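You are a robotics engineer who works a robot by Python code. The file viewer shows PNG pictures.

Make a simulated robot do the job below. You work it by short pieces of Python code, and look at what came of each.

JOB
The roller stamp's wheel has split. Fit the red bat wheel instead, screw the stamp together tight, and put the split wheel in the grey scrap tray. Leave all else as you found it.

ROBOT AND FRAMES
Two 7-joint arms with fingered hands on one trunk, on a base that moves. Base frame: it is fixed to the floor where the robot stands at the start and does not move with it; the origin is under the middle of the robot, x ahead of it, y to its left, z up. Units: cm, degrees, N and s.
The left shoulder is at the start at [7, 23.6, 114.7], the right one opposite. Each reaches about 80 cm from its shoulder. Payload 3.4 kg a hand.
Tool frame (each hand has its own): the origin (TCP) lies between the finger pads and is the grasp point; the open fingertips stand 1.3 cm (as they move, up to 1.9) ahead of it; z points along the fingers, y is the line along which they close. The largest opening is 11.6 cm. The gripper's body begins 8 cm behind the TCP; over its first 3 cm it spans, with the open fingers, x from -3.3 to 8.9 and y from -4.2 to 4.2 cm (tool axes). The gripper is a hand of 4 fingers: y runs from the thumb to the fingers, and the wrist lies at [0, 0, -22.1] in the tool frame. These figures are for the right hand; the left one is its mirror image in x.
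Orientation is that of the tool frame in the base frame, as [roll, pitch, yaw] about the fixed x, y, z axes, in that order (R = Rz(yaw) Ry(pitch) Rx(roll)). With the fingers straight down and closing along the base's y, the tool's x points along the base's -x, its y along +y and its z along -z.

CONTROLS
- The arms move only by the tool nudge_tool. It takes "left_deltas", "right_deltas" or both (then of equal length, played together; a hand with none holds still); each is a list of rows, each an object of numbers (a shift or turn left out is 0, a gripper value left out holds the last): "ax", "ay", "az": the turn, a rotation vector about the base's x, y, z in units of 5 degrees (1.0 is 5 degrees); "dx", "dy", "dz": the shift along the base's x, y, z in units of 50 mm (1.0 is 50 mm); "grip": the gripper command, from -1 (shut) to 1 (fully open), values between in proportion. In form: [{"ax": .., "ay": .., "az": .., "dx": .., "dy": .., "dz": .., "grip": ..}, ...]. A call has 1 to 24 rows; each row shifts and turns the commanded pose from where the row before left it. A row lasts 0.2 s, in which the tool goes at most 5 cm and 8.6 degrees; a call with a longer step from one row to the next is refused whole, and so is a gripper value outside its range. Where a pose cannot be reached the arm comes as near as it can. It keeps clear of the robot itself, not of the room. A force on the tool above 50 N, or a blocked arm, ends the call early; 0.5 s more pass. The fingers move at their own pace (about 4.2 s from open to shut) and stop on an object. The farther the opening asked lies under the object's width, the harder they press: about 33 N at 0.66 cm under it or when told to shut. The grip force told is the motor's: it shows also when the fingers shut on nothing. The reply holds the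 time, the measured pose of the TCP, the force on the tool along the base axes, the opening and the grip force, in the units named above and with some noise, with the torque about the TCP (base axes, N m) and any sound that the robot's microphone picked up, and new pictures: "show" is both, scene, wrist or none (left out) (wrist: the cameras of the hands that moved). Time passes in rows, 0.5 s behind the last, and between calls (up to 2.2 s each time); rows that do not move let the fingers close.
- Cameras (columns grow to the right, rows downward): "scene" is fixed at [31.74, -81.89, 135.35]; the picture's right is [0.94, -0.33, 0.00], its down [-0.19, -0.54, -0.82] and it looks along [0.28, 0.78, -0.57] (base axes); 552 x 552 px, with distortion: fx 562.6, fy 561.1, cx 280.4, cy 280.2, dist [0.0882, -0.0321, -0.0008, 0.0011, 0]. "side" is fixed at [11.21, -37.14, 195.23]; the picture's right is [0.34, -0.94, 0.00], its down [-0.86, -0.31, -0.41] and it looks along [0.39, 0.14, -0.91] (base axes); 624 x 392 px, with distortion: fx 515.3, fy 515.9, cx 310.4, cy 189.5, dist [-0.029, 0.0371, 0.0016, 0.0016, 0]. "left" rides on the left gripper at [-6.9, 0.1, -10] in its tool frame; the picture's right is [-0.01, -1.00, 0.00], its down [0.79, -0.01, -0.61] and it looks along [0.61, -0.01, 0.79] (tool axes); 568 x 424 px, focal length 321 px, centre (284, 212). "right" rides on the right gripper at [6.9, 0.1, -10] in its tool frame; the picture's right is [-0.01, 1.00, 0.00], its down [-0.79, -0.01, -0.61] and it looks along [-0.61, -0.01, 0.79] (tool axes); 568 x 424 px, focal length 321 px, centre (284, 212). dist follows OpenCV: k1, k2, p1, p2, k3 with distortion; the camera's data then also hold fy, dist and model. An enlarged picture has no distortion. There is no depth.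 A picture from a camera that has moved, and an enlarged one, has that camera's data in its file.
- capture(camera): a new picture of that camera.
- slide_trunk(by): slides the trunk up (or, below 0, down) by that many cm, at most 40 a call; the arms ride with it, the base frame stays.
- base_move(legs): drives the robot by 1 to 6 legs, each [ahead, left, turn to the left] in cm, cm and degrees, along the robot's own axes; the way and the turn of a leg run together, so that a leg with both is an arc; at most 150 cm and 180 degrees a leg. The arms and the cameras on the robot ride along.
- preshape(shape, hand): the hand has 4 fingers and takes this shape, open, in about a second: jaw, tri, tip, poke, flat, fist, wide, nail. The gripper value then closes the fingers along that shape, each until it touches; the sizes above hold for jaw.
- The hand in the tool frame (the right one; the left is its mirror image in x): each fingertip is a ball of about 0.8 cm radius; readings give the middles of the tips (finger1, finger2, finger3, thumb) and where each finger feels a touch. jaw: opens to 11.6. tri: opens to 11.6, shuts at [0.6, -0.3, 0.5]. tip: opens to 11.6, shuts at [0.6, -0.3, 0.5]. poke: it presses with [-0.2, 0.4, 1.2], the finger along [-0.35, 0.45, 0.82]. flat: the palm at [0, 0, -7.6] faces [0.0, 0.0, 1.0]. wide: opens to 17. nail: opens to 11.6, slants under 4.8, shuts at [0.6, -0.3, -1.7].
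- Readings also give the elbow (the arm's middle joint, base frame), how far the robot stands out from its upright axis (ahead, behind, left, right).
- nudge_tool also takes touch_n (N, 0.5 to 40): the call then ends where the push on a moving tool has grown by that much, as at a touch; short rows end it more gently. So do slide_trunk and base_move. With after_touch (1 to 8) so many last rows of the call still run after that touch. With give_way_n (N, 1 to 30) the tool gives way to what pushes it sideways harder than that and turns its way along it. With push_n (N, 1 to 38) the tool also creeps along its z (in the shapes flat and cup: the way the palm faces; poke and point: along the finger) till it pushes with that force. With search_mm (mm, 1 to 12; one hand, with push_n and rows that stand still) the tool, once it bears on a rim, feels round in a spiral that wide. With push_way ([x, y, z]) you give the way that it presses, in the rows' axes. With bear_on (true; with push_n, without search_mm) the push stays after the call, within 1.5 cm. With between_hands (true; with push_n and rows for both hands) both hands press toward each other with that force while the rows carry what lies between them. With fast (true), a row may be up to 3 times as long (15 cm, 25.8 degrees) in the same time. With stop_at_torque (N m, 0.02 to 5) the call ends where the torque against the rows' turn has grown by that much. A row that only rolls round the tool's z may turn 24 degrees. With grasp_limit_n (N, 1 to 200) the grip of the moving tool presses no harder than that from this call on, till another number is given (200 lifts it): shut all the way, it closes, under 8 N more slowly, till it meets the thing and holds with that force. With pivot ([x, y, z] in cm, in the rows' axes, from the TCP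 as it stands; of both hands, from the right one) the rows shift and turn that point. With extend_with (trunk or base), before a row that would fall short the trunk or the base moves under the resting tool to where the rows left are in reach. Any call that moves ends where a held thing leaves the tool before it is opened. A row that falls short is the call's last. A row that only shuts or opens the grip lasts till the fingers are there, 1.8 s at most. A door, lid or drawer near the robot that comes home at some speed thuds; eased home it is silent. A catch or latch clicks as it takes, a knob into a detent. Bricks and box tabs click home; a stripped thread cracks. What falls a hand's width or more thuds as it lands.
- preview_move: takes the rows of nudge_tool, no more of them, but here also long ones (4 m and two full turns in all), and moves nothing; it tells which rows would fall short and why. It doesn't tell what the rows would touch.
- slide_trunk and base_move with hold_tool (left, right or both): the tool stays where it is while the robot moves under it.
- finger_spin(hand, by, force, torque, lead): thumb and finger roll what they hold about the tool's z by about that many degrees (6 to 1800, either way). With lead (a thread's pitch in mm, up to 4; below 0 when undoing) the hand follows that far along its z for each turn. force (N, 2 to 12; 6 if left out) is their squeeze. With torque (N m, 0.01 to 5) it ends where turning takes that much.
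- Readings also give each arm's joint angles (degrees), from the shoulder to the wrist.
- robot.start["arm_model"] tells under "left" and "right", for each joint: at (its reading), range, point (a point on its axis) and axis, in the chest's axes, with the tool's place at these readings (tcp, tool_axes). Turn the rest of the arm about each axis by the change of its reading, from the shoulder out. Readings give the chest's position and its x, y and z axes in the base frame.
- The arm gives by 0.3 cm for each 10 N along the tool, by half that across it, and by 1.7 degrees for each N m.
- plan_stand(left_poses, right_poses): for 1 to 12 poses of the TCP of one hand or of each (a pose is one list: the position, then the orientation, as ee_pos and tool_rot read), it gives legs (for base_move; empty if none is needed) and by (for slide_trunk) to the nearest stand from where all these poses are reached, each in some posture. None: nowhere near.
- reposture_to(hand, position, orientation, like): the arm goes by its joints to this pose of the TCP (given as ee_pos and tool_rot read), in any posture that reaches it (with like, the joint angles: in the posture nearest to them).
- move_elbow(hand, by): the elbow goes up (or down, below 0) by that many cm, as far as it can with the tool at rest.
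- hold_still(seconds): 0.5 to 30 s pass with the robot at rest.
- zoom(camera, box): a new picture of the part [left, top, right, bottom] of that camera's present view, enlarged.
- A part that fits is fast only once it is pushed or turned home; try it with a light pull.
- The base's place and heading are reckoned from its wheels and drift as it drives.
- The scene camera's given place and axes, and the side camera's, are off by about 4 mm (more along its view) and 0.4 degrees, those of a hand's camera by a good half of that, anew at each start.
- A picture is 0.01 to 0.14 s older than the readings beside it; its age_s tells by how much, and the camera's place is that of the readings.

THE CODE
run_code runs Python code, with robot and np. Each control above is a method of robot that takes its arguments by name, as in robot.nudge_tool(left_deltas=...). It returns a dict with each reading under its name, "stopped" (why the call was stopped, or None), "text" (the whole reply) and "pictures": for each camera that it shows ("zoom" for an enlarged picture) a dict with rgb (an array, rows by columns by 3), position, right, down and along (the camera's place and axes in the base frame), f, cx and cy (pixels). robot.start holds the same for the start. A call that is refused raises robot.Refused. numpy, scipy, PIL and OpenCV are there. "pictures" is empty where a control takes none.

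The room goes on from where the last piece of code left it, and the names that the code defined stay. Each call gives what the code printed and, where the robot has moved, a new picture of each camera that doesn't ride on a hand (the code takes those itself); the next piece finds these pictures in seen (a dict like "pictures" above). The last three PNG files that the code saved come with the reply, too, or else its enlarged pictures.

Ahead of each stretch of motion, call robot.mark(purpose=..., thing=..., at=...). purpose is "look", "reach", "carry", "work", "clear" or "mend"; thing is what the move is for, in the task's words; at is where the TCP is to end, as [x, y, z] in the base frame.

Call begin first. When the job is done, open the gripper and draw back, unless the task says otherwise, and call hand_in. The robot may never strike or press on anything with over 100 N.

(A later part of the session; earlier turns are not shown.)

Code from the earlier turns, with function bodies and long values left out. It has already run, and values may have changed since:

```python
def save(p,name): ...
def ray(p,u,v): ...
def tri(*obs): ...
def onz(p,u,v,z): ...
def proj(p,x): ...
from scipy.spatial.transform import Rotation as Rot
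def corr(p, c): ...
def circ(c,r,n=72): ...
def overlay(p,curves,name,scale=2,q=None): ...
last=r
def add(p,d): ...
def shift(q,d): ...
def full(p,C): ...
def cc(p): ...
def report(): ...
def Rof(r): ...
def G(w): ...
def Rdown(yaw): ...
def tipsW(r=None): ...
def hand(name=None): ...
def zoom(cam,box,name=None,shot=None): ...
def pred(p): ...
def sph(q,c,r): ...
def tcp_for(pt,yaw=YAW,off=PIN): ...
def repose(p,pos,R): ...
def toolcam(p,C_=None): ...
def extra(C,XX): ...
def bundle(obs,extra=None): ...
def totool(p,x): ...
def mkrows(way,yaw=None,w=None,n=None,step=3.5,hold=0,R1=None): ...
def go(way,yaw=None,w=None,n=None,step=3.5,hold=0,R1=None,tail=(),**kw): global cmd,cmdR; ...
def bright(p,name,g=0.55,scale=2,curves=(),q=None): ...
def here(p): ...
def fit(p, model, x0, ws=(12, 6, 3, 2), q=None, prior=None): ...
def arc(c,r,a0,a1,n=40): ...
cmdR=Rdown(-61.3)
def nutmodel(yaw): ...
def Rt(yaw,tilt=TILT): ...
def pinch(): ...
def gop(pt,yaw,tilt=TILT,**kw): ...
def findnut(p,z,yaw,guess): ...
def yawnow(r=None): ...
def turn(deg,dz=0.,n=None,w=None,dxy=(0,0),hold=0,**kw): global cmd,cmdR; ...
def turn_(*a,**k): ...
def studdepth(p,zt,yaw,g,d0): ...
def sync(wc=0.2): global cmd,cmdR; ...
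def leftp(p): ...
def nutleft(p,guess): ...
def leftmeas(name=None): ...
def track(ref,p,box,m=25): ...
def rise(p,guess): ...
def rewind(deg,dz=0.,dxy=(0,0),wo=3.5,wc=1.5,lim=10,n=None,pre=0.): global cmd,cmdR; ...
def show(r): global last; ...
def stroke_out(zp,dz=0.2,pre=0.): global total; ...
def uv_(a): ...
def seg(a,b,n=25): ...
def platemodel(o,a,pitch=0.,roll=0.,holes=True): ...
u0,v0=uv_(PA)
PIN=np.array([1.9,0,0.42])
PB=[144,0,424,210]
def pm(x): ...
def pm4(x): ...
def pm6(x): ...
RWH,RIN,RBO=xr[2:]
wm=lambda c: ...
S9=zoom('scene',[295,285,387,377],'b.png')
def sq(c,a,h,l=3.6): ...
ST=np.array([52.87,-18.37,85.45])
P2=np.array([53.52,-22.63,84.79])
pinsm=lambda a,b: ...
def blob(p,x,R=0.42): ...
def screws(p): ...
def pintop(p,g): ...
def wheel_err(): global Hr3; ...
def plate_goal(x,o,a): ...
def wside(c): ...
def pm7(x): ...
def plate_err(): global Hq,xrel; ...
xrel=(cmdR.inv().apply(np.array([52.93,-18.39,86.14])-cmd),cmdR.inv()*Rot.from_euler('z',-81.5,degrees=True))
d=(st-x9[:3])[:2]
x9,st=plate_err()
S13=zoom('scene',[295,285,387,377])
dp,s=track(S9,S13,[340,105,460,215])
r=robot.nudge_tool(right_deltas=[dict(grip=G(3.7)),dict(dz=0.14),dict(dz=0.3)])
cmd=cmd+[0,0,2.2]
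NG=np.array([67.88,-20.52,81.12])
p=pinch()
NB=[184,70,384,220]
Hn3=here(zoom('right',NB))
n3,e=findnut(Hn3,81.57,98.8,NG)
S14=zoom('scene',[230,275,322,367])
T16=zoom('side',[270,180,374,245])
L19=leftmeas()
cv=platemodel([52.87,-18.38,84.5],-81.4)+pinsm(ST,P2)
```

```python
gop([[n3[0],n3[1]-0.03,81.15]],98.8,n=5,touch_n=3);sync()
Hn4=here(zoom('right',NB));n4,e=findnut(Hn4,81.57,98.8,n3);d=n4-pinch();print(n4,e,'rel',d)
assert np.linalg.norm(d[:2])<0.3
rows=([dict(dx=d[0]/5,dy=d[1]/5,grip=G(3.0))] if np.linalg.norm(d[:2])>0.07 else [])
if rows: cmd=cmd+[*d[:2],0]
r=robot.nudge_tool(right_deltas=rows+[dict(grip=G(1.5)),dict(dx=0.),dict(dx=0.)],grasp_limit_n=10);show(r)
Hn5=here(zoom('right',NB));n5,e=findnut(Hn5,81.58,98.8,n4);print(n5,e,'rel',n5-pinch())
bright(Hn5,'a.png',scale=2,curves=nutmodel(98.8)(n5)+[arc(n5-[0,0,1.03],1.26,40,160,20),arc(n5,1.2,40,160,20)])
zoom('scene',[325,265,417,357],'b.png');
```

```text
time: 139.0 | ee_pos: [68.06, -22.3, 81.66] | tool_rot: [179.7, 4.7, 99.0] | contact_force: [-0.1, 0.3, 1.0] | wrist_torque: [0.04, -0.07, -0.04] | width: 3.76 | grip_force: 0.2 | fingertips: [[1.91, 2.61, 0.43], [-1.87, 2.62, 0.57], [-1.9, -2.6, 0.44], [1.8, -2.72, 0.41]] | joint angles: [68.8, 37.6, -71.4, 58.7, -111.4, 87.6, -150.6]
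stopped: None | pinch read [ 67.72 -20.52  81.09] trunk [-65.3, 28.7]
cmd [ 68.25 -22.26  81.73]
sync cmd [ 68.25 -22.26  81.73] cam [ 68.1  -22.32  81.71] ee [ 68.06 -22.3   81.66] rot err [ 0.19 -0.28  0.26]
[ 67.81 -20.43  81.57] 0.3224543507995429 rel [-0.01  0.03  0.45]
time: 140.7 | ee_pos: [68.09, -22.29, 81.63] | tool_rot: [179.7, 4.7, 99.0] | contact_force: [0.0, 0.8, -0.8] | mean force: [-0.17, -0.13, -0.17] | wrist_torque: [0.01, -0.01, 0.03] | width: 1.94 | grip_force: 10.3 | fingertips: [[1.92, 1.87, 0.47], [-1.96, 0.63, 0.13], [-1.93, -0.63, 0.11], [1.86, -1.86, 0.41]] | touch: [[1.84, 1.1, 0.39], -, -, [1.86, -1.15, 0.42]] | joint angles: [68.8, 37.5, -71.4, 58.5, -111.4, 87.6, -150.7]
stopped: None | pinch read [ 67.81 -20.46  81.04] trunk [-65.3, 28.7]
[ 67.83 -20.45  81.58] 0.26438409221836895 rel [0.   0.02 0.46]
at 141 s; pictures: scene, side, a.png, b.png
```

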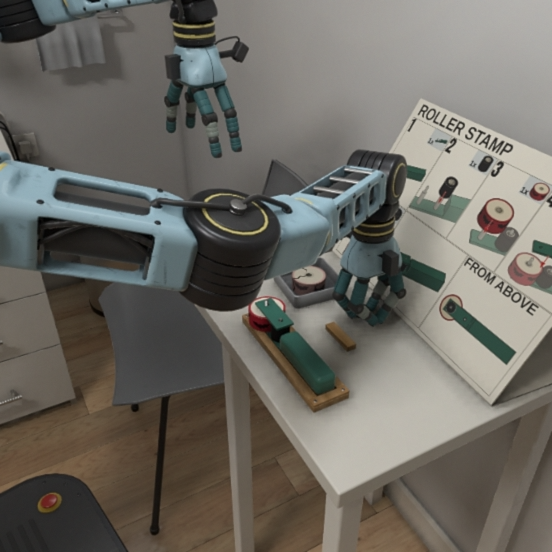

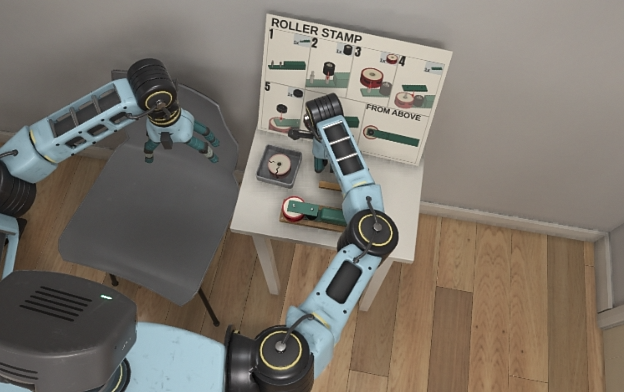

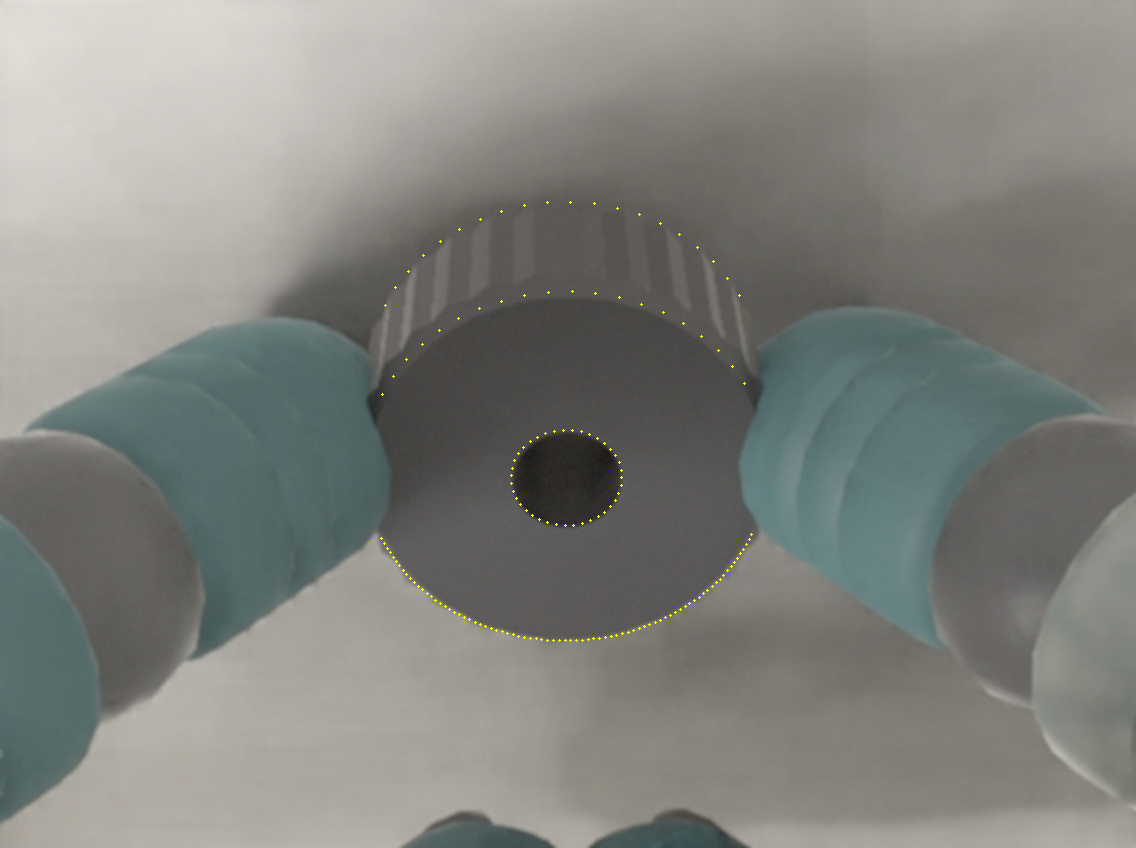

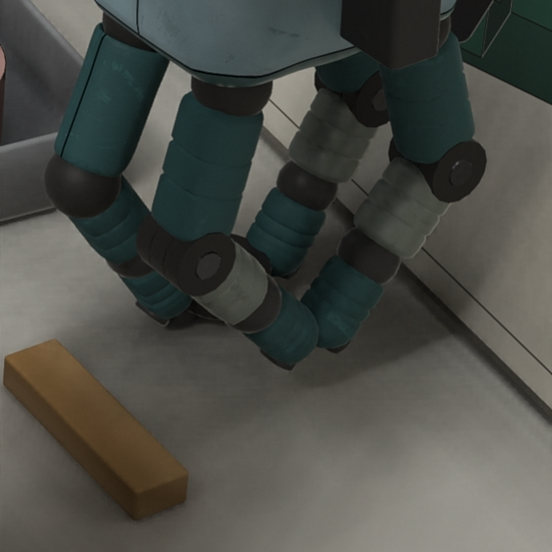

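```python
robot.mark(purpose='carry',thing="the stamp's knurled nut",at=(np.array([52.87,-18.36,85.85])-Rt(137).apply(PIN)).round(2).tolist())
p=pinch()
gop([p+[-0.3,0,2.2],p+[-3,0.4,5],[58,-19,87.6],[54,-18.5,87.4],[52.89,-18.36,86.8]],136.7,n=12)
sync();print(pinch())
T17=T16
w_,e=fit(T16,lambda x:[arc([x[0],x[1],84.03],r_,-30,210,60) for r_ in (RWH,RIN)],[52.9,-18.42],ws=(5,3,2));SW=pintop(T16,ST)[:2]-w_;print('stud-wheel',SW)
def nut_err(yaw):
    global Hq
    Hq=here(zoom('right',[164,30,404,210]))
    wmod=lambda c:[arc(c,r_,yaw-95,yaw+95,60) for r_ in (RWH,RIN)]
    w,e2=fit(Hq,wmod,[52.89,-18.40,84.03],ws=(9,6,3,2))
    n,e=findnut(Hq,pinch()[2]+0.46,yaw,pinch())
    st=w+[*SW,1.42];print('nut',n,round(e,2),'wheel',w,round(e2,2),'stud',st,'gap nut-plate',round(n[2]-w[2]-1.91,2))
    bright(Hq,'a.png',g=0.6,curves=nutmodel(yaw)(n)+wmod(w)+[arc(n-[0,0,1.03],1.26,yaw-60,yaw+60,20)])
    return n,st
n,st=nut_err(136.7);L20=leftmeas();bright(L20,'c.png',g=0.7,scale=1,curves=[circ([ST[0],ST[1]-0.04,n[2]-st[2]+85.45],0.33,24)])
```

```text
time: 143.6 | ee_pos: [54.26, -19.68, 87.4] | tool_rot: [179.9, 4.7, 136.4] | contact_force: [0.5, 0.8, -0.7] | wrist_torque: [0.01, 0.0, 0.01] | width: 1.93 | grip_force: 10.4 | fingertips: [[1.92, 1.87, 0.47], [-1.96, 0.63, 0.13], [-1.93, -0.63, 0.11], [1.86, -1.86, 0.41]] | touch: [[1.84, 1.23, 0.39], -, -, [1.93, -1.18, 0.4]] | joint angles: [67.0, 57.0, -71.5, 108.0, -106.6, 94.3, -158.8]
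stopped: None | pinch read [ 52.93 -18.4   86.81] trunk [-65.3, 28.7]
cmd [ 54.24 -19.63  87.38]
sync cmd [ 54.24 -19.63  87.38] cam [ 54.26 -19.64  87.41] ee [ 54.26 -19.68  87.4 ] rot err [ 0.21  0.07 -0.2 ]
[ 52.91 -18.37  86.83]
stud-wheel [-0.02  0.03]
nut [ 52.9  -18.35  87.29] 0.28 wheel [ 52.79 -18.41  84.  ] 0.14 stud [ 52.77 -18.38  85.42] gap nut-plate 1.38
at 144 s; pictures: scene, side, a.png, c.png
```

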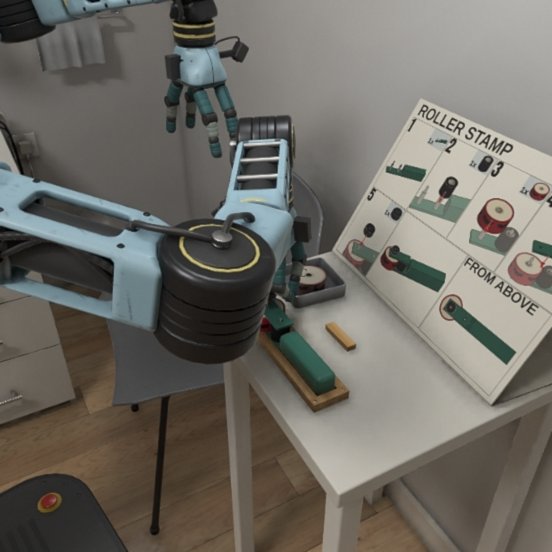

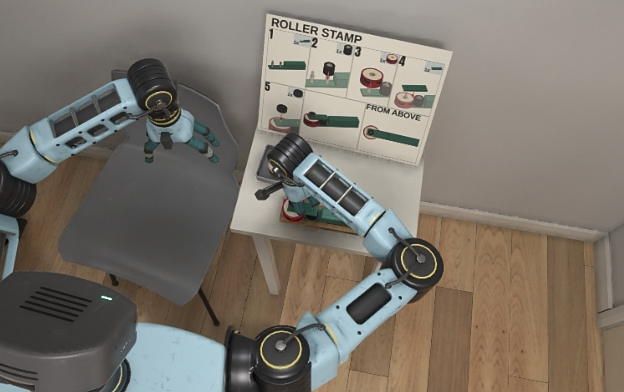

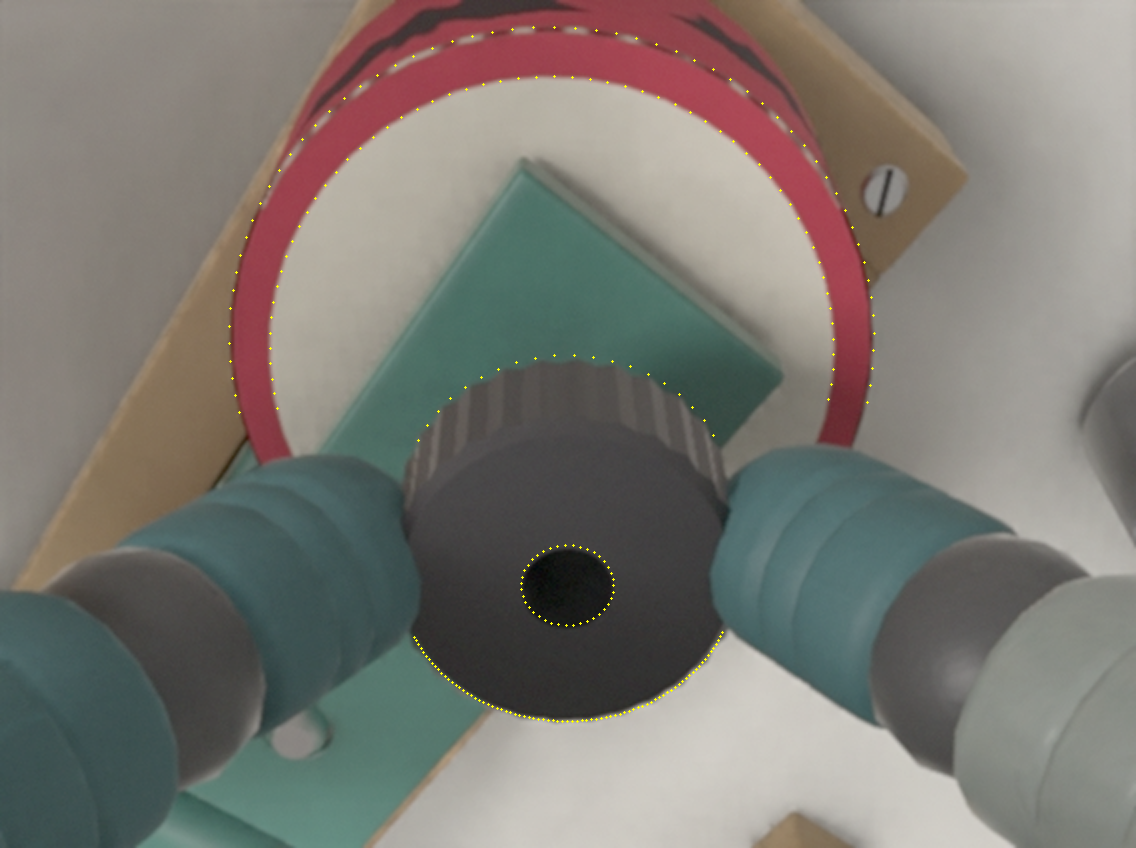

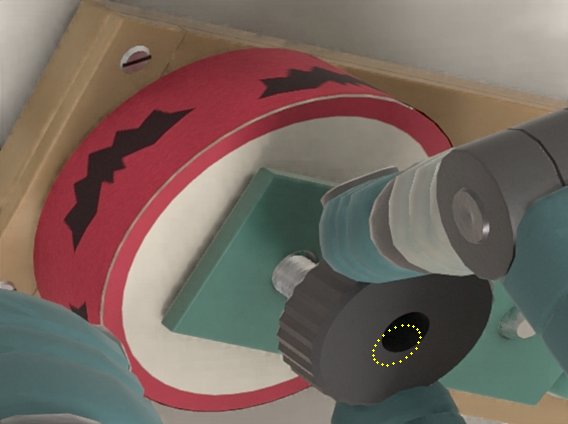

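```python
d=(st-n)[:2]
r=go([cmd+[*d,-0.28]],n=2);sync();n,st=nut_err(136.7);d=(st-n)[:2];print('left over',d)
assert np.linalg.norm(d)<0.15
r=go([cmd+[*d,-0.08],cmd+[*d,-0.9]],n=8,touch_n=3.0);sync(0.0 if r['stopped'] else 0.2);n,st=nut_err(136.7)
L21=leftmeas();bright(L21,'c.png',g=0.7,scale=1,curves=[circ([ST[0],ST[1]-0.04,n[2]-st[2]+85.45],0.33,24)])
```

```text
time: 144.4 | ee_pos: [54.14, -19.74, 87.14] | tool_rot: [179.9, 4.6, 136.4] | contact_force: [0.6, -0.2, -0.8] | wrist_torque: [-0.02, -0.02, -0.01] | width: 1.93 | grip_force: 10.5 | fingertips: [[1.92, 1.87, 0.47], [-1.96, 0.63, 0.13], [-1.93, -0.63, 0.11], [1.86, -1.86, 0.41]] | touch: [[1.72, 1.17, 0.35], -, -, [1.81, -1.2, 0.42]] | joint angles: [66.7, 57.2, -71.6, 108.2, -106.7, 94.0, -158.7]
stopped: None | pinch read [ 52.81 -18.46  86.55] trunk [-65.3, 28.7]
cmd [ 54.13 -19.69  87.12]
sync cmd [ 54.13 -19.69  87.12] cam [ 54.12 -19.62  87.24] ee [ 54.14 -19.74  87.14] rot err [ 0.01  0.08 -0.09]
nut [ 52.77 -18.37  87.07] 0.27 wheel [ 52.8  -18.38  84.03] 0.15 stud [ 52.78 -18.35  85.45] gap nut-plate 1.13
left over [0.01 0.02]
time: 146.5 | ee_pos: [54.2, -19.65, 86.44] | tool_rot: [179.9, 4.6, 136.4] | contact_force: [-0.1, 1.1, 0.6] | wrist_torque: [0.05, -0.01, 0.0] | width: 1.88 | grip_force: 10.4 | fingertips: [[1.92, 1.87, 0.47], [-1.96, 0.63, 0.13], [-1.93, -0.63, 0.11], [1.86, -1.86, 0.41]] | touch: [[1.88, 1.31, 0.41], -, -, [1.95, -1.21, 0.43]] | joint angles: [66.1, 57.0, -72.0, 107.9, -107.2, 93.1, -158.8] | stopped in row 8 (right hand): the force on the tool changed by as much as was asked; the commanded pose now lies on the row's line, as far along as the tool got
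stopped: stopped in row 8 (right hand): the force on the tool changed by as much as was asked; the commanded pose now lies on the row's line, as far along as the tool got | pinch read [ 52.87 -18.37  85.85] trunk [-65.3, 28.7]
cmd [ 54.2  -19.65  86.44]
sync cmd [ 54.2  -19.65  86.44] cam [ 54.02 -19.56  86.52] ee [ 54.2  -19.65  86.44] rot err [ 0.05 -0.06  0.01]
nut [ 52.74 -18.28  86.37] 0.25 wheel [ 52.82 -18.38  83.98] 0.13 stud [ 52.8  -18.35  85.4 ] gap nut-plate 0.48
at 147 s; pictures: scene, side, a.png, c.png
```

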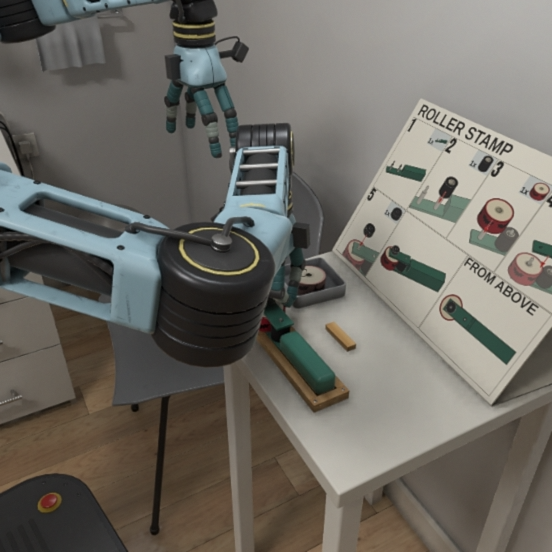

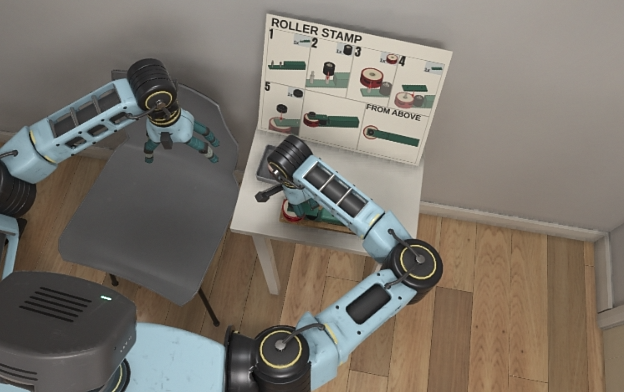

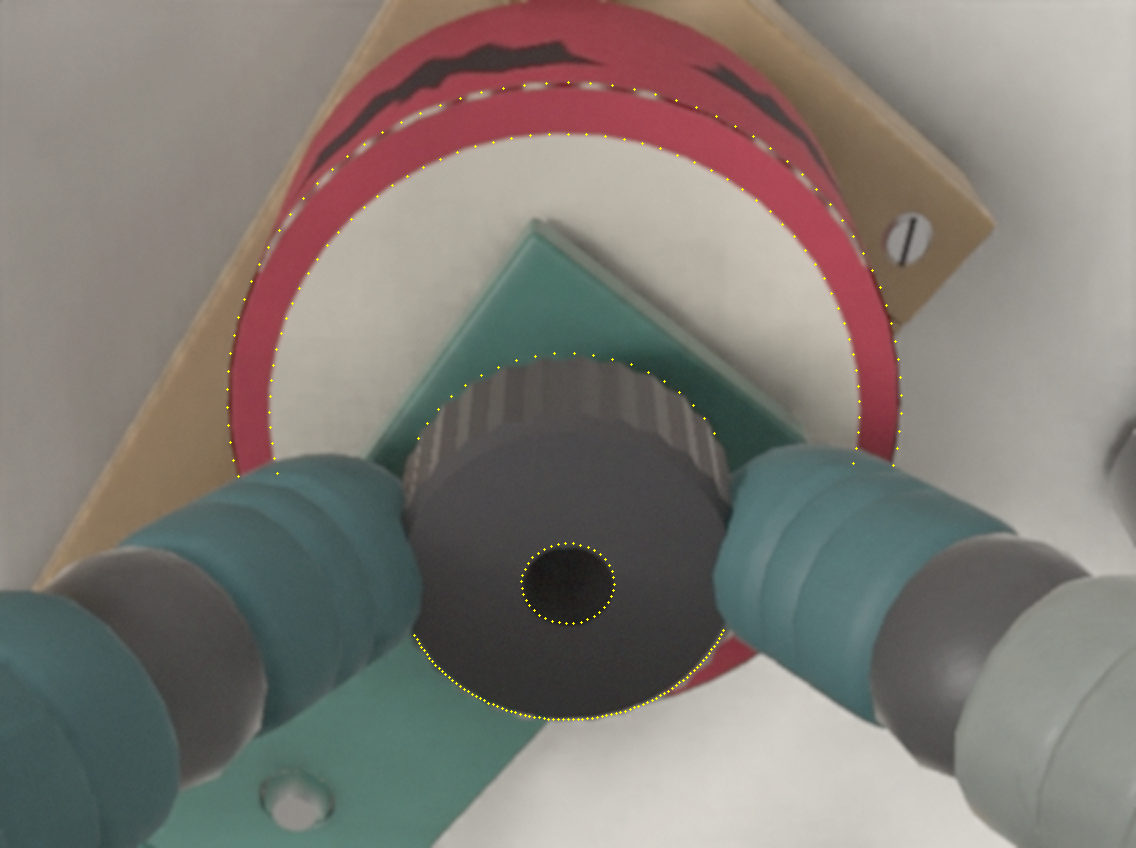

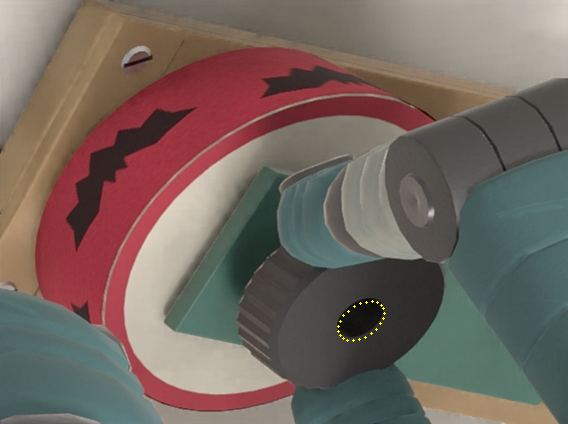

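```python
robot.mark(purpose='work',thing="the stamp's knurled nut",at=(np.array([52.82,-18.36,85.8])-Rt(-181).apply(PIN)).round(2).tolist())
def gapleft(p,guess):
    dp,s=track(L19,p,[135,255,215,350]);u=proj(cc(p),[*nutleft(p,onz(cc(p),343.5+dp[0]+38.2*guess,307+dp[1]+26.3*guess,86.0)[:2]),86.0])
    d=u-dp-proj(cc(L19),[*pintop(L19,ST)[:2],85.94]);h=d@[38.24,26.3]/(38.24**2+26.3**2)
    print('stamp shift px',dp,s,'nut px',u,'gap',round(h,3));return h
gapleft(L21,0.45)
tin=0
for k in range(2):
    r,d=turn_(-159,dxy=(0.03,-0.03) if k==0 else (0,0),push_n=2.5,push_way=[0,0,-1],stop_at_torque=0.15);tin-=d
    if r['stopped']: break
sync(0.0);print(pinch());n,st=nut_err(yawnow());L22=leftmeas('c.png');zoom('scene',[230,275,322,367],'b.png');
```

```text
stamp shift px [ 2.31 -2.31] 0.92 nut px [360.29 317.73] gap 0.406
time: 150.9 | ee_pos: [51.06, -17.71, 86.43] | tool_rot: [179.9, 4.8, -22.5] | contact_force: [1.1, -0.6, 2.4] | wrist_torque: [0.0, -0.03, 0.01] | width: 1.87 | grip_force: 10.0 | fingertips: [[1.92, 1.87, 0.47], [-1.96, 0.63, 0.13], [-1.93, -0.63, 0.11], [1.86, -1.86, 0.41]] | touch: [[1.81, 1.23, 0.47], -, -, [1.9, -1.2, 0.33]] | joint angles: [56.3, 54.5, -60.2, 107.9, -102.9, 96.9, -0.4]
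stopped: None | pinch read [ 52.76 -18.42  85.83] trunk [-65.3, 28.7]
turned -159.0 cmd [ 51.07 -17.64  86.48] yaw -22.6 pinch [ 52.79 -18.35  85.91]
time: 155.4 | ee_pos: [54.64, -18.33, 86.38] | tool_rot: [-180.0, 4.8, 178.7] | contact_force: [-1.2, 2.0, 1.1] | wrist_torque: [-0.03, 0.06, 0.0] | width: 1.95 | grip_force: 10.0 | fingertips: [[1.92, 1.87, 0.47], [-1.96, 0.63, 0.13], [-1.93, -0.63, 0.11], [1.86, -1.86, 0.41]] | touch: [[1.85, 1.19, 0.43], -, -, [1.91, -1.3, 0.39]] | joint angles: [47.1, 50.5, -48.6, 107.9, -117.8, 100.6, 154.7]
stopped: None | pinch read [ 52.79 -18.28  85.78] trunk [-65.3, 28.7]
turned -159.0 cmd [ 54.65 -18.4   86.48] yaw 178.4 pinch [ 52.79 -18.35  85.91]
sync cmd [ 54.65 -18.4   86.48] cam [ 54.66 -18.42  86.39] ee [ 54.64 -18.33  86.38] rot err [-0.13 -0.22  0.33]
[ 52.79 -18.33  85.81]
nut [ 52.8  -18.33  86.27] 0.43 wheel [ 52.86 -18.38  83.98] 0.18 stud [ 52.84 -18.35  85.4 ] gap nut-plate 0.37
at 155 s; pictures: scene, side, a.png, c.png, b.png
```

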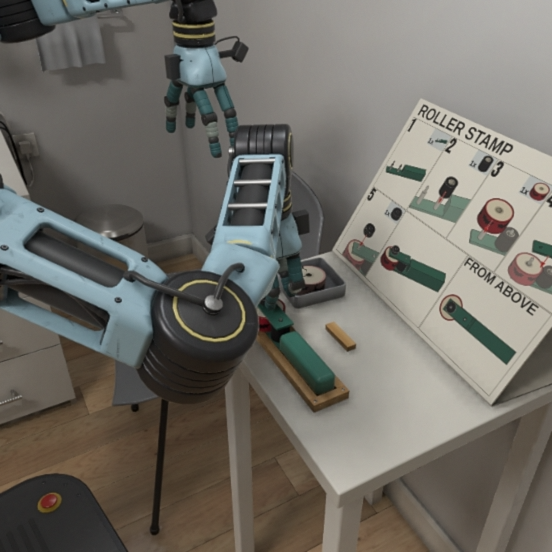

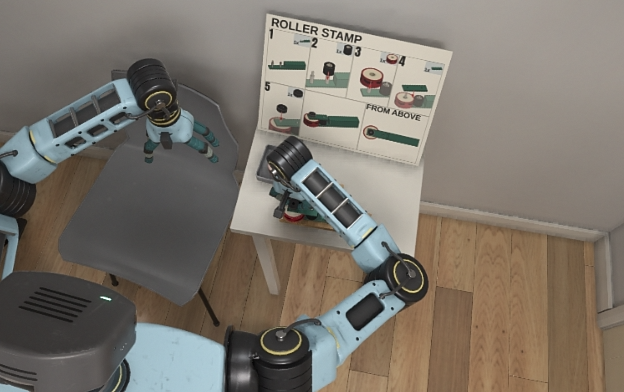

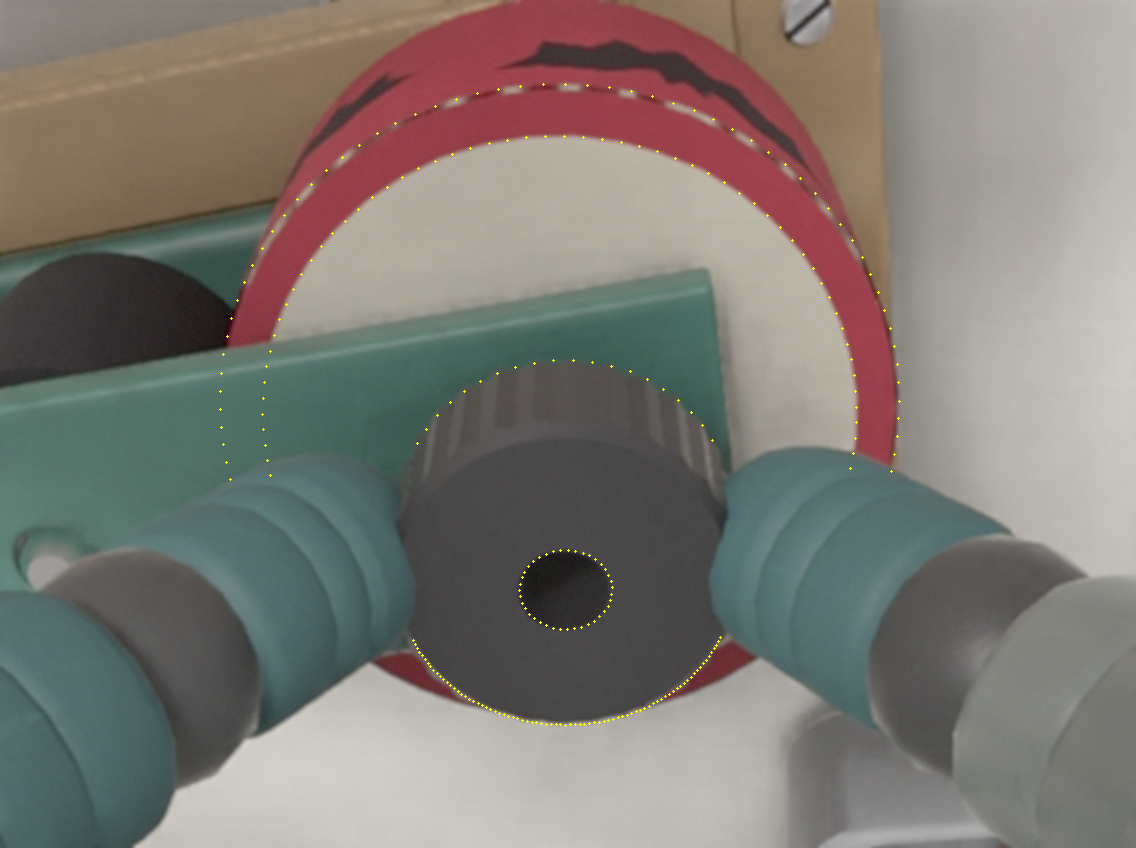

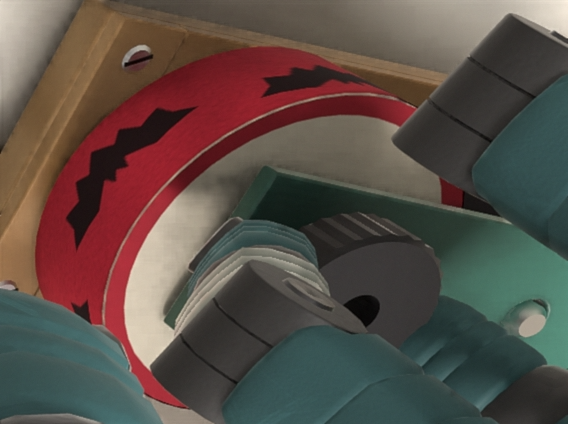

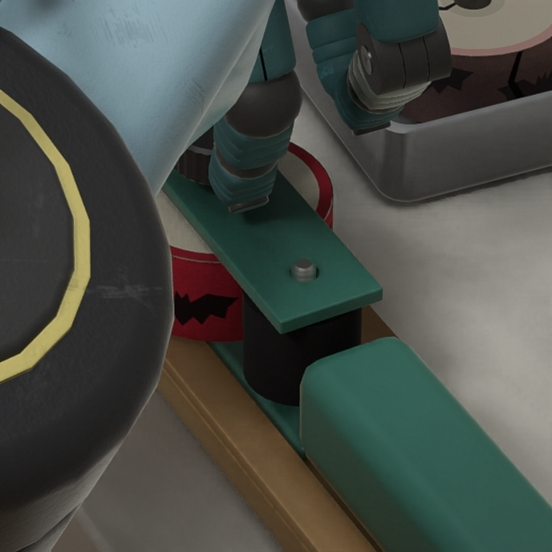

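```python
AX=np.array([52.83,-18.35])
def regrip(zp,lim=10,deg=318):
    p=pinch();rewind(deg,dz=zp-p[2],dxy=AX-p[:2],lim=lim);sync(0.1);print('pinch',pinch())
    L=leftmeas('c.png');h=gapleft(L,0.406-tin/3600);print('expected',round(0.406-tin/3600,3))
    H=here(zoom('right',NB));n,e=findnut(H,85.94+h,yawnow(),AX);print('nut',n,'rel',n-pinch());bright(H,'a.png',scale=1)
    return h,n
h,n=regrip(85.78)
```

```text
time: 161.5 | ee_pos: [54.19, -19.83, 86.32] | tool_rot: [-179.9, 4.8, 136.8] | contact_force: [-0.7, -0.6, -0.3] | mean force: [-0.19, 0.04, 0.34] | wrist_torque: [0.02, -0.01, 0.03] | width: 1.79 | grip_force: 9.4 | fingertips: [[1.85, 1.91, 0.52], [-1.96, 0.63, 0.13], [-1.93, -0.63, 0.11], [1.81, -1.67, 0.4]] | touch: [[1.74, 1.42, 0.49], -, -, [1.81, -1.14, 0.38]] | joint angles: [64.9, 56.6, -70.9, 107.8, -108.2, 93.8, -159.1]
stopped: None | pinch read [ 52.97 -18.52  85.71] trunk [-65.3, 28.7]
sync cmd [ 54.18 -19.62  86.36] cam [ 54.17 -19.64  86.31] ee [ 54.19 -19.83  86.32] rot err [-0.1   0.04 -0.01]
pinch [ 52.83 -18.45  85.74]
stamp shift px [ 0.19 -3.44] 0.91 nut px [355.11 313.99] gap 0.319
expected 0.318
nut [ 52.84 -18.34  86.26] rel [0.02 0.11 0.52]
at 162 s; pictures: scene, side, c.png, a.png
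```

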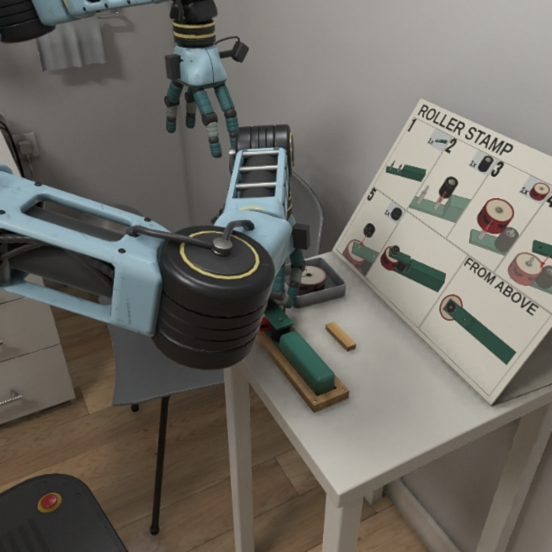

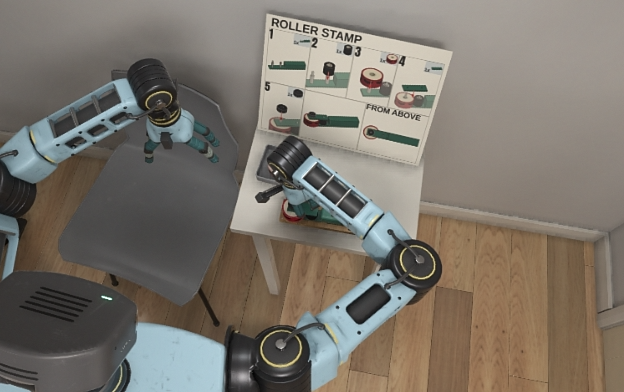

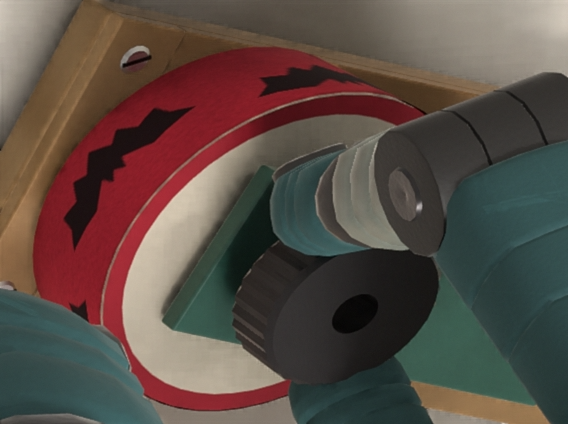

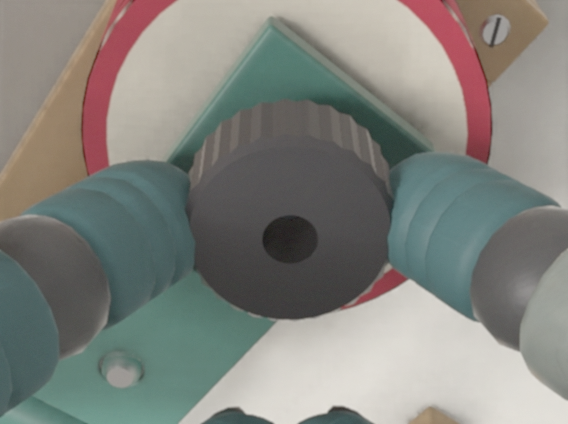

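```python
def stroke_in(h):
    global tin
    p=pinch();r,d=turn_(-318,dz=-0.09,dxy=(AX-p[:2])*0.7,n=24,w=1.5,stop_at_torque=0.2,grasp_limit_n=10);tin-=d
    sync(0.2);assert not r['stopped']
    return regrip(85.94+h-0.088-0.44)
h,n=stroke_in(h)
assert abs(h-(0.406-tin/3600))<0.05 and np.linalg.norm((n-pinch())[:2])<0.25
h,n=stroke_in(h)
```

```text
time: 166.9 | ee_pos: [54.61, -18.41, 86.33] | tool_rot: [179.8, 4.9, 178.6] | contact_force: [0.4, -0.4, -0.8] | wrist_torque: [0.0, -0.03, 0.03] | width: 1.71 | grip_force: 9.7 | fingertips: [[1.85, 1.91, 0.52], [-1.91, 0.73, 0.12], [-1.86, -0.68, 0.14], [1.77, -1.68, 0.58]] | touch: [[1.83, 1.3, 0.52], -, -, [1.93, -1.25, 0.51]] | joint angles: [46.6, 50.5, -48.3, 107.9, -118.0, 100.2, 154.5]
stopped: None | pinch read [ 52.86 -18.25  85.63] trunk [-65.3, 28.7]
turned -318.0 cmd [ 54.69 -18.42  86.23] yaw 178.7 pinch [ 52.83 -18.38  85.65]
sync cmd [ 54.69 -18.42  86.23] cam [ 54.73 -18.5   86.31] ee [ 54.61 -18.41  86.33] rot err [ 0.29  0.05 -0.05]
time: 173.4 | ee_pos: [54.12, -19.59, 86.33] | tool_rot: [180.0, 4.8, 136.9] | contact_force: [1.8, -1.1, -0.1] | mean force: [0.05, -0.15, -0.07] | wrist_torque: [0.06, -0.02, 0.0] | width: 1.9 | grip_force: 10.0 | fingertips: [[1.82, 1.93, 0.37], [-1.91, 0.73, 0.12], [-1.86, -0.68, 0.14], [1.8, -1.7, 0.38]] | touch: [[1.91, 1.3, 0.42], -, -, [1.89, -1.28, 0.33]] | joint angles: [64.7, 56.7, -70.8, 107.9, -108.3, 93.6, -159.2]
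stopped: None | pinch read [ 52.9 -18.3  85.8] trunk [-65.3, 28.7]
sync cmd [ 54.18 -19.63  86.31] cam [ 54.1  -19.52  86.27] ee [ 54.12 -19.59  86.33] rot err [-0.13  0.15  0.17]
pinch [ 52.76 -18.29  85.72]
stamp shift px [-8.44  2.81] 0.93 nut px [341.41 319.25] gap 0.217
expected 0.229
nut [ 52.66 -18.11  86.16] rel [-0.1   0.18  0.43]
time: 178.8 | ee_pos: [54.69, -18.49, 86.29] | tool_rot: [-180.0, 4.7, 178.8] | contact_force: [0.7, 0.3, -0.6] | wrist_torque: [-0.03, -0.03, 0.04] | width: 1.91 | grip_force: 4.8 | fingertips: [[1.82, 1.93, 0.37], [-1.91, 0.73, 0.12], [-1.86, -0.68, 0.14], [1.91, -1.84, 0.38]] | touch: [[2.14, 1.28, 0.37], -, -, [2.01, -1.13, 0.43]] | joint angles: [47.3, 50.7, -49.1, 107.8, -117.6, 100.1, 154.8]
stopped: None | pinch read [ 52.86 -18.41  85.76] trunk [-65.3, 28.7]
turned -318.0 cmd [ 54.67 -18.37  86.21] yaw 178.9 pinch [ 52.81 -18.33  85.63]
sync cmd [ 54.67 -18.37  86.21] cam [ 54.71 -18.48  86.31] ee [ 54.69 -18.49  86.29] rot err [-0.01  0.02 -0.19]
time: 185.0 | ee_pos: [54.14, -19.71, 86.27] | tool_rot: [-179.9, 5.0, 136.8] | contact_force: [0.5, -0.1, -0.7] | mean force: [0.24, -0.33, 0.07] | wrist_torque: [-0.03, -0.02, -0.04] | width: 1.91 | grip_force: 10.0 | fingertips: [[1.82, 1.93, 0.37], [-1.83, 0.72, 0.05], [-1.9, -0.6, 0.02], [1.9, -1.68, 0.37]] | touch: [[2.09, 1.35, 0.33], -, -, [1.9, -1.24, 0.41]] | joint angles: [64.9, 56.8, -71.1, 108.1, -108.3, 93.6, -159.0]
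stopped: None | pinch read [ 52.9  -18.37  85.74] trunk [-65.3, 28.7]
sync cmd [ 54.18 -19.63  86.2 ] cam [ 54.13 -19.58  86.22] ee [ 54.14 -19.71  86.27] rot err [-0.23 -0.13  0.18]
pinch [ 52.78 -18.38  85.66]
stamp shift px [-7.81  3.31] 0.92 nut px [339.06 317.18] gap 0.133
expected 0.141
nut [ 52.74 -18.2   86.07] rel [-0.04  0.17  0.41]
at 185 s; pictures: scene, side, c.png, a.png
```

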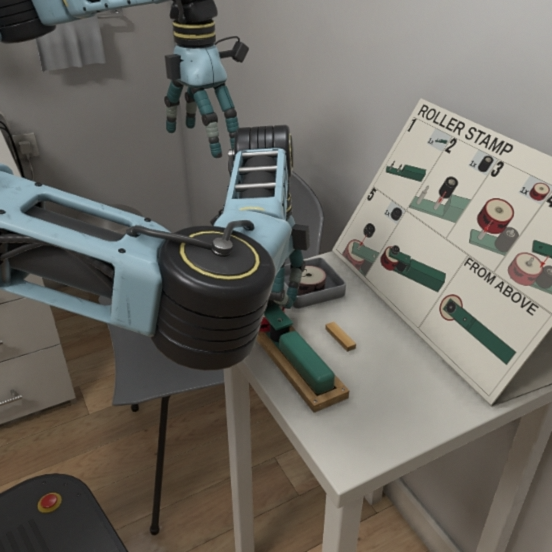

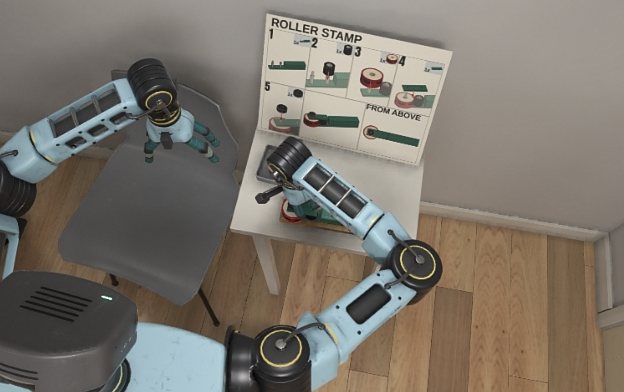

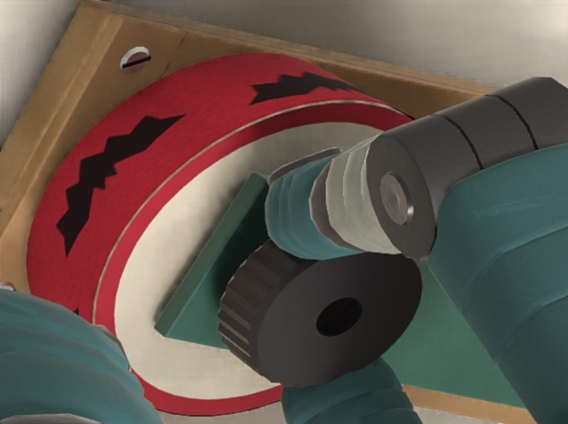

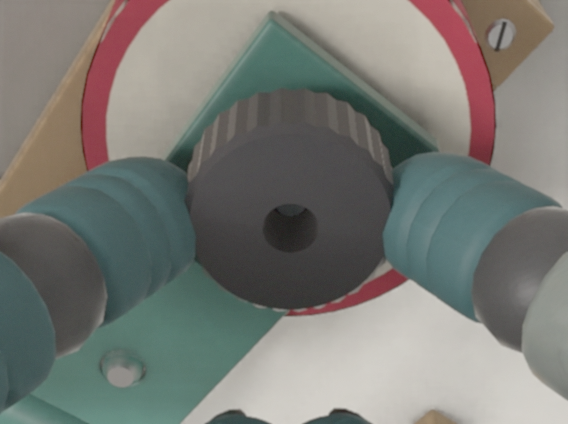

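```python
AX=np.array([52.79,-18.28])
p=pinch();r,d=turn_(-318,dz=-0.14,dxy=(AX-p[:2])*0.7,n=24,w=1.5,stop_at_torque=0.2,grasp_limit_n=10);tin-=d
sync(0.2);assert not r['stopped']
h,n=regrip(85.5,lim=12)
H=here(zoom('right',NB));n_,d_,cv=studdepth(H,85.94+h,yawnow(),n,0.54);bright(H,'a.png',scale=1,curves=cv)
```

```text
time: 190.4 | ee_pos: [54.6, -18.5, 86.18] | tool_rot: [179.9, 4.9, 178.7] | contact_force: [0.1, -0.3, 3.3] | wrist_torque: [0.03, 0.03, 0.01] | width: 1.8 | grip_force: 9.9 | fingertips: [[1.91, 1.73, 0.42], [-1.88, 0.7, 0.06], [-1.94, -0.58, 0.06], [1.79, -1.75, 0.38]] | touch: [[1.95, 1.33, 0.53], -, -, [1.83, -1.15, 0.41]] | joint angles: [46.4, 50.6, -48.6, 107.9, -118.3, 100.0, 154.6]
stopped: None | pinch read [ 52.79 -18.47  85.62] trunk [-65.3, 28.7]
turned -318.0 cmd [ 54.64 -18.35  86.1 ] yaw 178.8 pinch [ 52.79 -18.31  85.52]
sync cmd [ 54.64 -18.35  86.1 ] cam [ 54.66 -18.41  86.18] ee [ 54.6  -18.5   86.18] rot err [ 0.18  0.14 -0.1 ]
time: 196.6 | ee_pos: [54.05, -19.52, 85.98] | tool_rot: [-179.7, 4.6, 137.1] | contact_force: [-0.1, 0.5, 0.9] | mean force: [0.1, -0.24, 0.43] | wrist_torque: [0.01, 0.01, -0.01] | width: 1.42 | grip_force: 0.0 | fingertips: [[1.96, 1.55, 0.38], [-1.93, 1.45, 0.53], [-1.92, -1.45, 0.46], [1.83, -1.55, 0.55]] | joint angles: [64.9, 56.2, -71.4, 107.4, -108.2, 93.4, -159.3]
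stopped: None | pinch read [ 52.69 -18.26  85.36] trunk [-65.3, 28.7]
sync cmd [ 54.14 -19.55  86.08] cam [ 54.16 -19.47  86.06] ee [ 54.05 -19.52  85.98] rot err [-0.1   0.42  0.34]
pinch [ 52.75 -18.23  85.45]
stamp shift px [-25.31  25.31] 0.04 nut px [326.35 329.05] gap 0.094
expected 0.053
nut [ 52.78 -18.27  86.03] rel [ 0.03 -0.04  0.58]
nut [ 52.78 -18.27  86.03] stud depth [0.706] 0.87 0.28
at 197 s; pictures: scene, side, c.png, a.png
```

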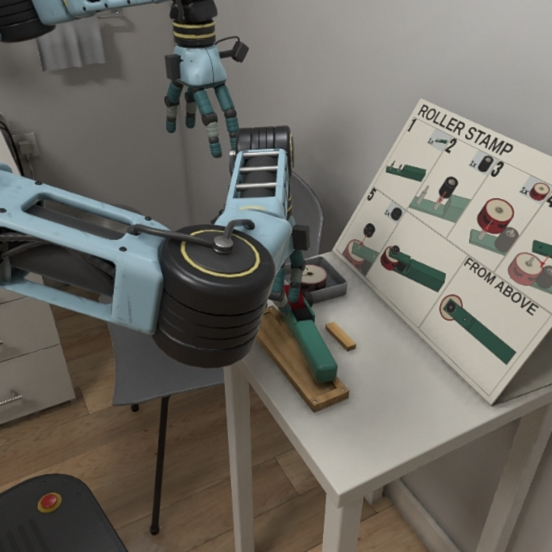

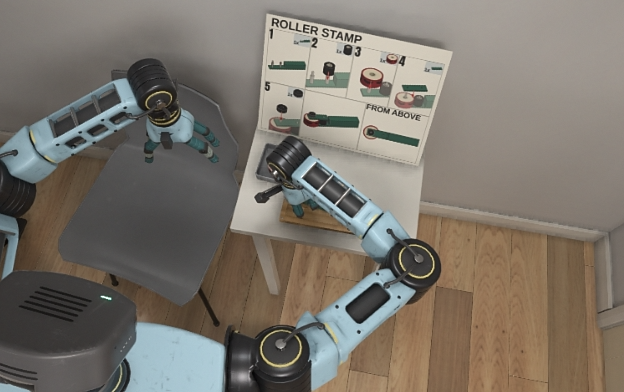

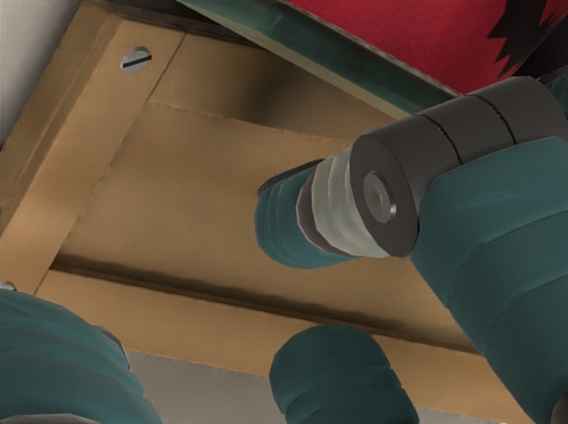

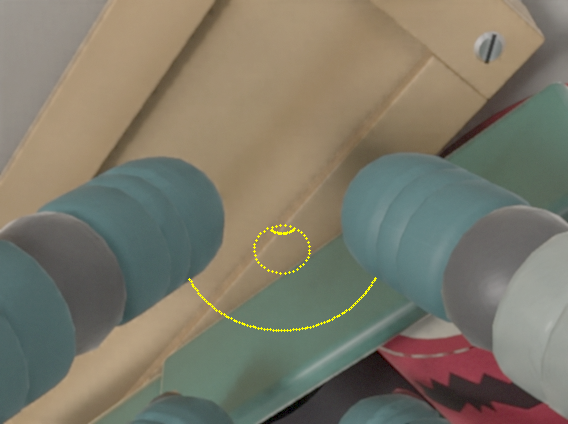

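```python
print(last['text'])
M1=zoom('scene',[235,255,375,415]);bright(M1,'a.png',g=0.7)
M2=here(hand());bright(M2,'b.png',g=0.7)
M3=leftp(zoom('left',[380,0,568,170]));bright(M3,'c.png',g=0.7)
```

```text
time: 196.6
left_ee_pos: [49.95, 4.23, 103.22]
left_tool_rot: [180.0, 0.0, -160.7]
left_contact_force: [0.1, 0.5, -0.4]
left_mean force: [0.23, 0.24, -0.05]
left_wrist_torque: [0.0, -0.05, -0.04]
left_width: 11.6
left_grip_force: 0.1
left_shape: jaw
left_fingertips: [[-1.83, 6.64, 0.55], [1.88, 6.56, 0.5], [1.95, -6.63, 0.47], [-1.91, -6.59, 0.47]]
left_joint angles: [99.1, 5.8, -82.7, 68.2, -84.6, 101.0, -26.5]
left_elbow: [26.45, 22.84, 119.67]
right_ee_pos: [54.05, -19.52, 85.98]
right_tool_rot: [-179.7, 4.6, 137.1]
right_contact_force: [-0.1, 0.5, 0.9]
right_mean force: [0.1, -0.24, 0.43]
right_wrist_torque: [0.01, 0.01, -0.01]
right_width: 1.42
right_grip_force: 0.0
right_shape: tip
right_fingertips: [[1.96, 1.55, 0.38], [-1.93, 1.45, 0.53], [-1.92, -1.45, 0.46], [1.83, -1.55, 0.55]]
right_joint angles: [64.9, 56.2, -71.4, 107.4, -108.2, 93.4, -159.3]
right_elbow: [38.5, -45.18, 108.23]
right joints allow a turn about the tool's z of: [340.0, -10.0]
trunk travel left (down, up): [-65.3, 28.7]
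robot x, y, heading: [1.61, -10.87, 18.9]
stands out: [59.8, 26.3, 30.1, 52.1]
chest position: [2.34, -10.71, 114.74]
chest axes: [[0.9441, 0.3297, -0.0031], [-0.3297, 0.9441, 0.0011], [0.0033, 0.0, 1.0]]
at 197 s; pictures: a.png, b.png, c.png
```

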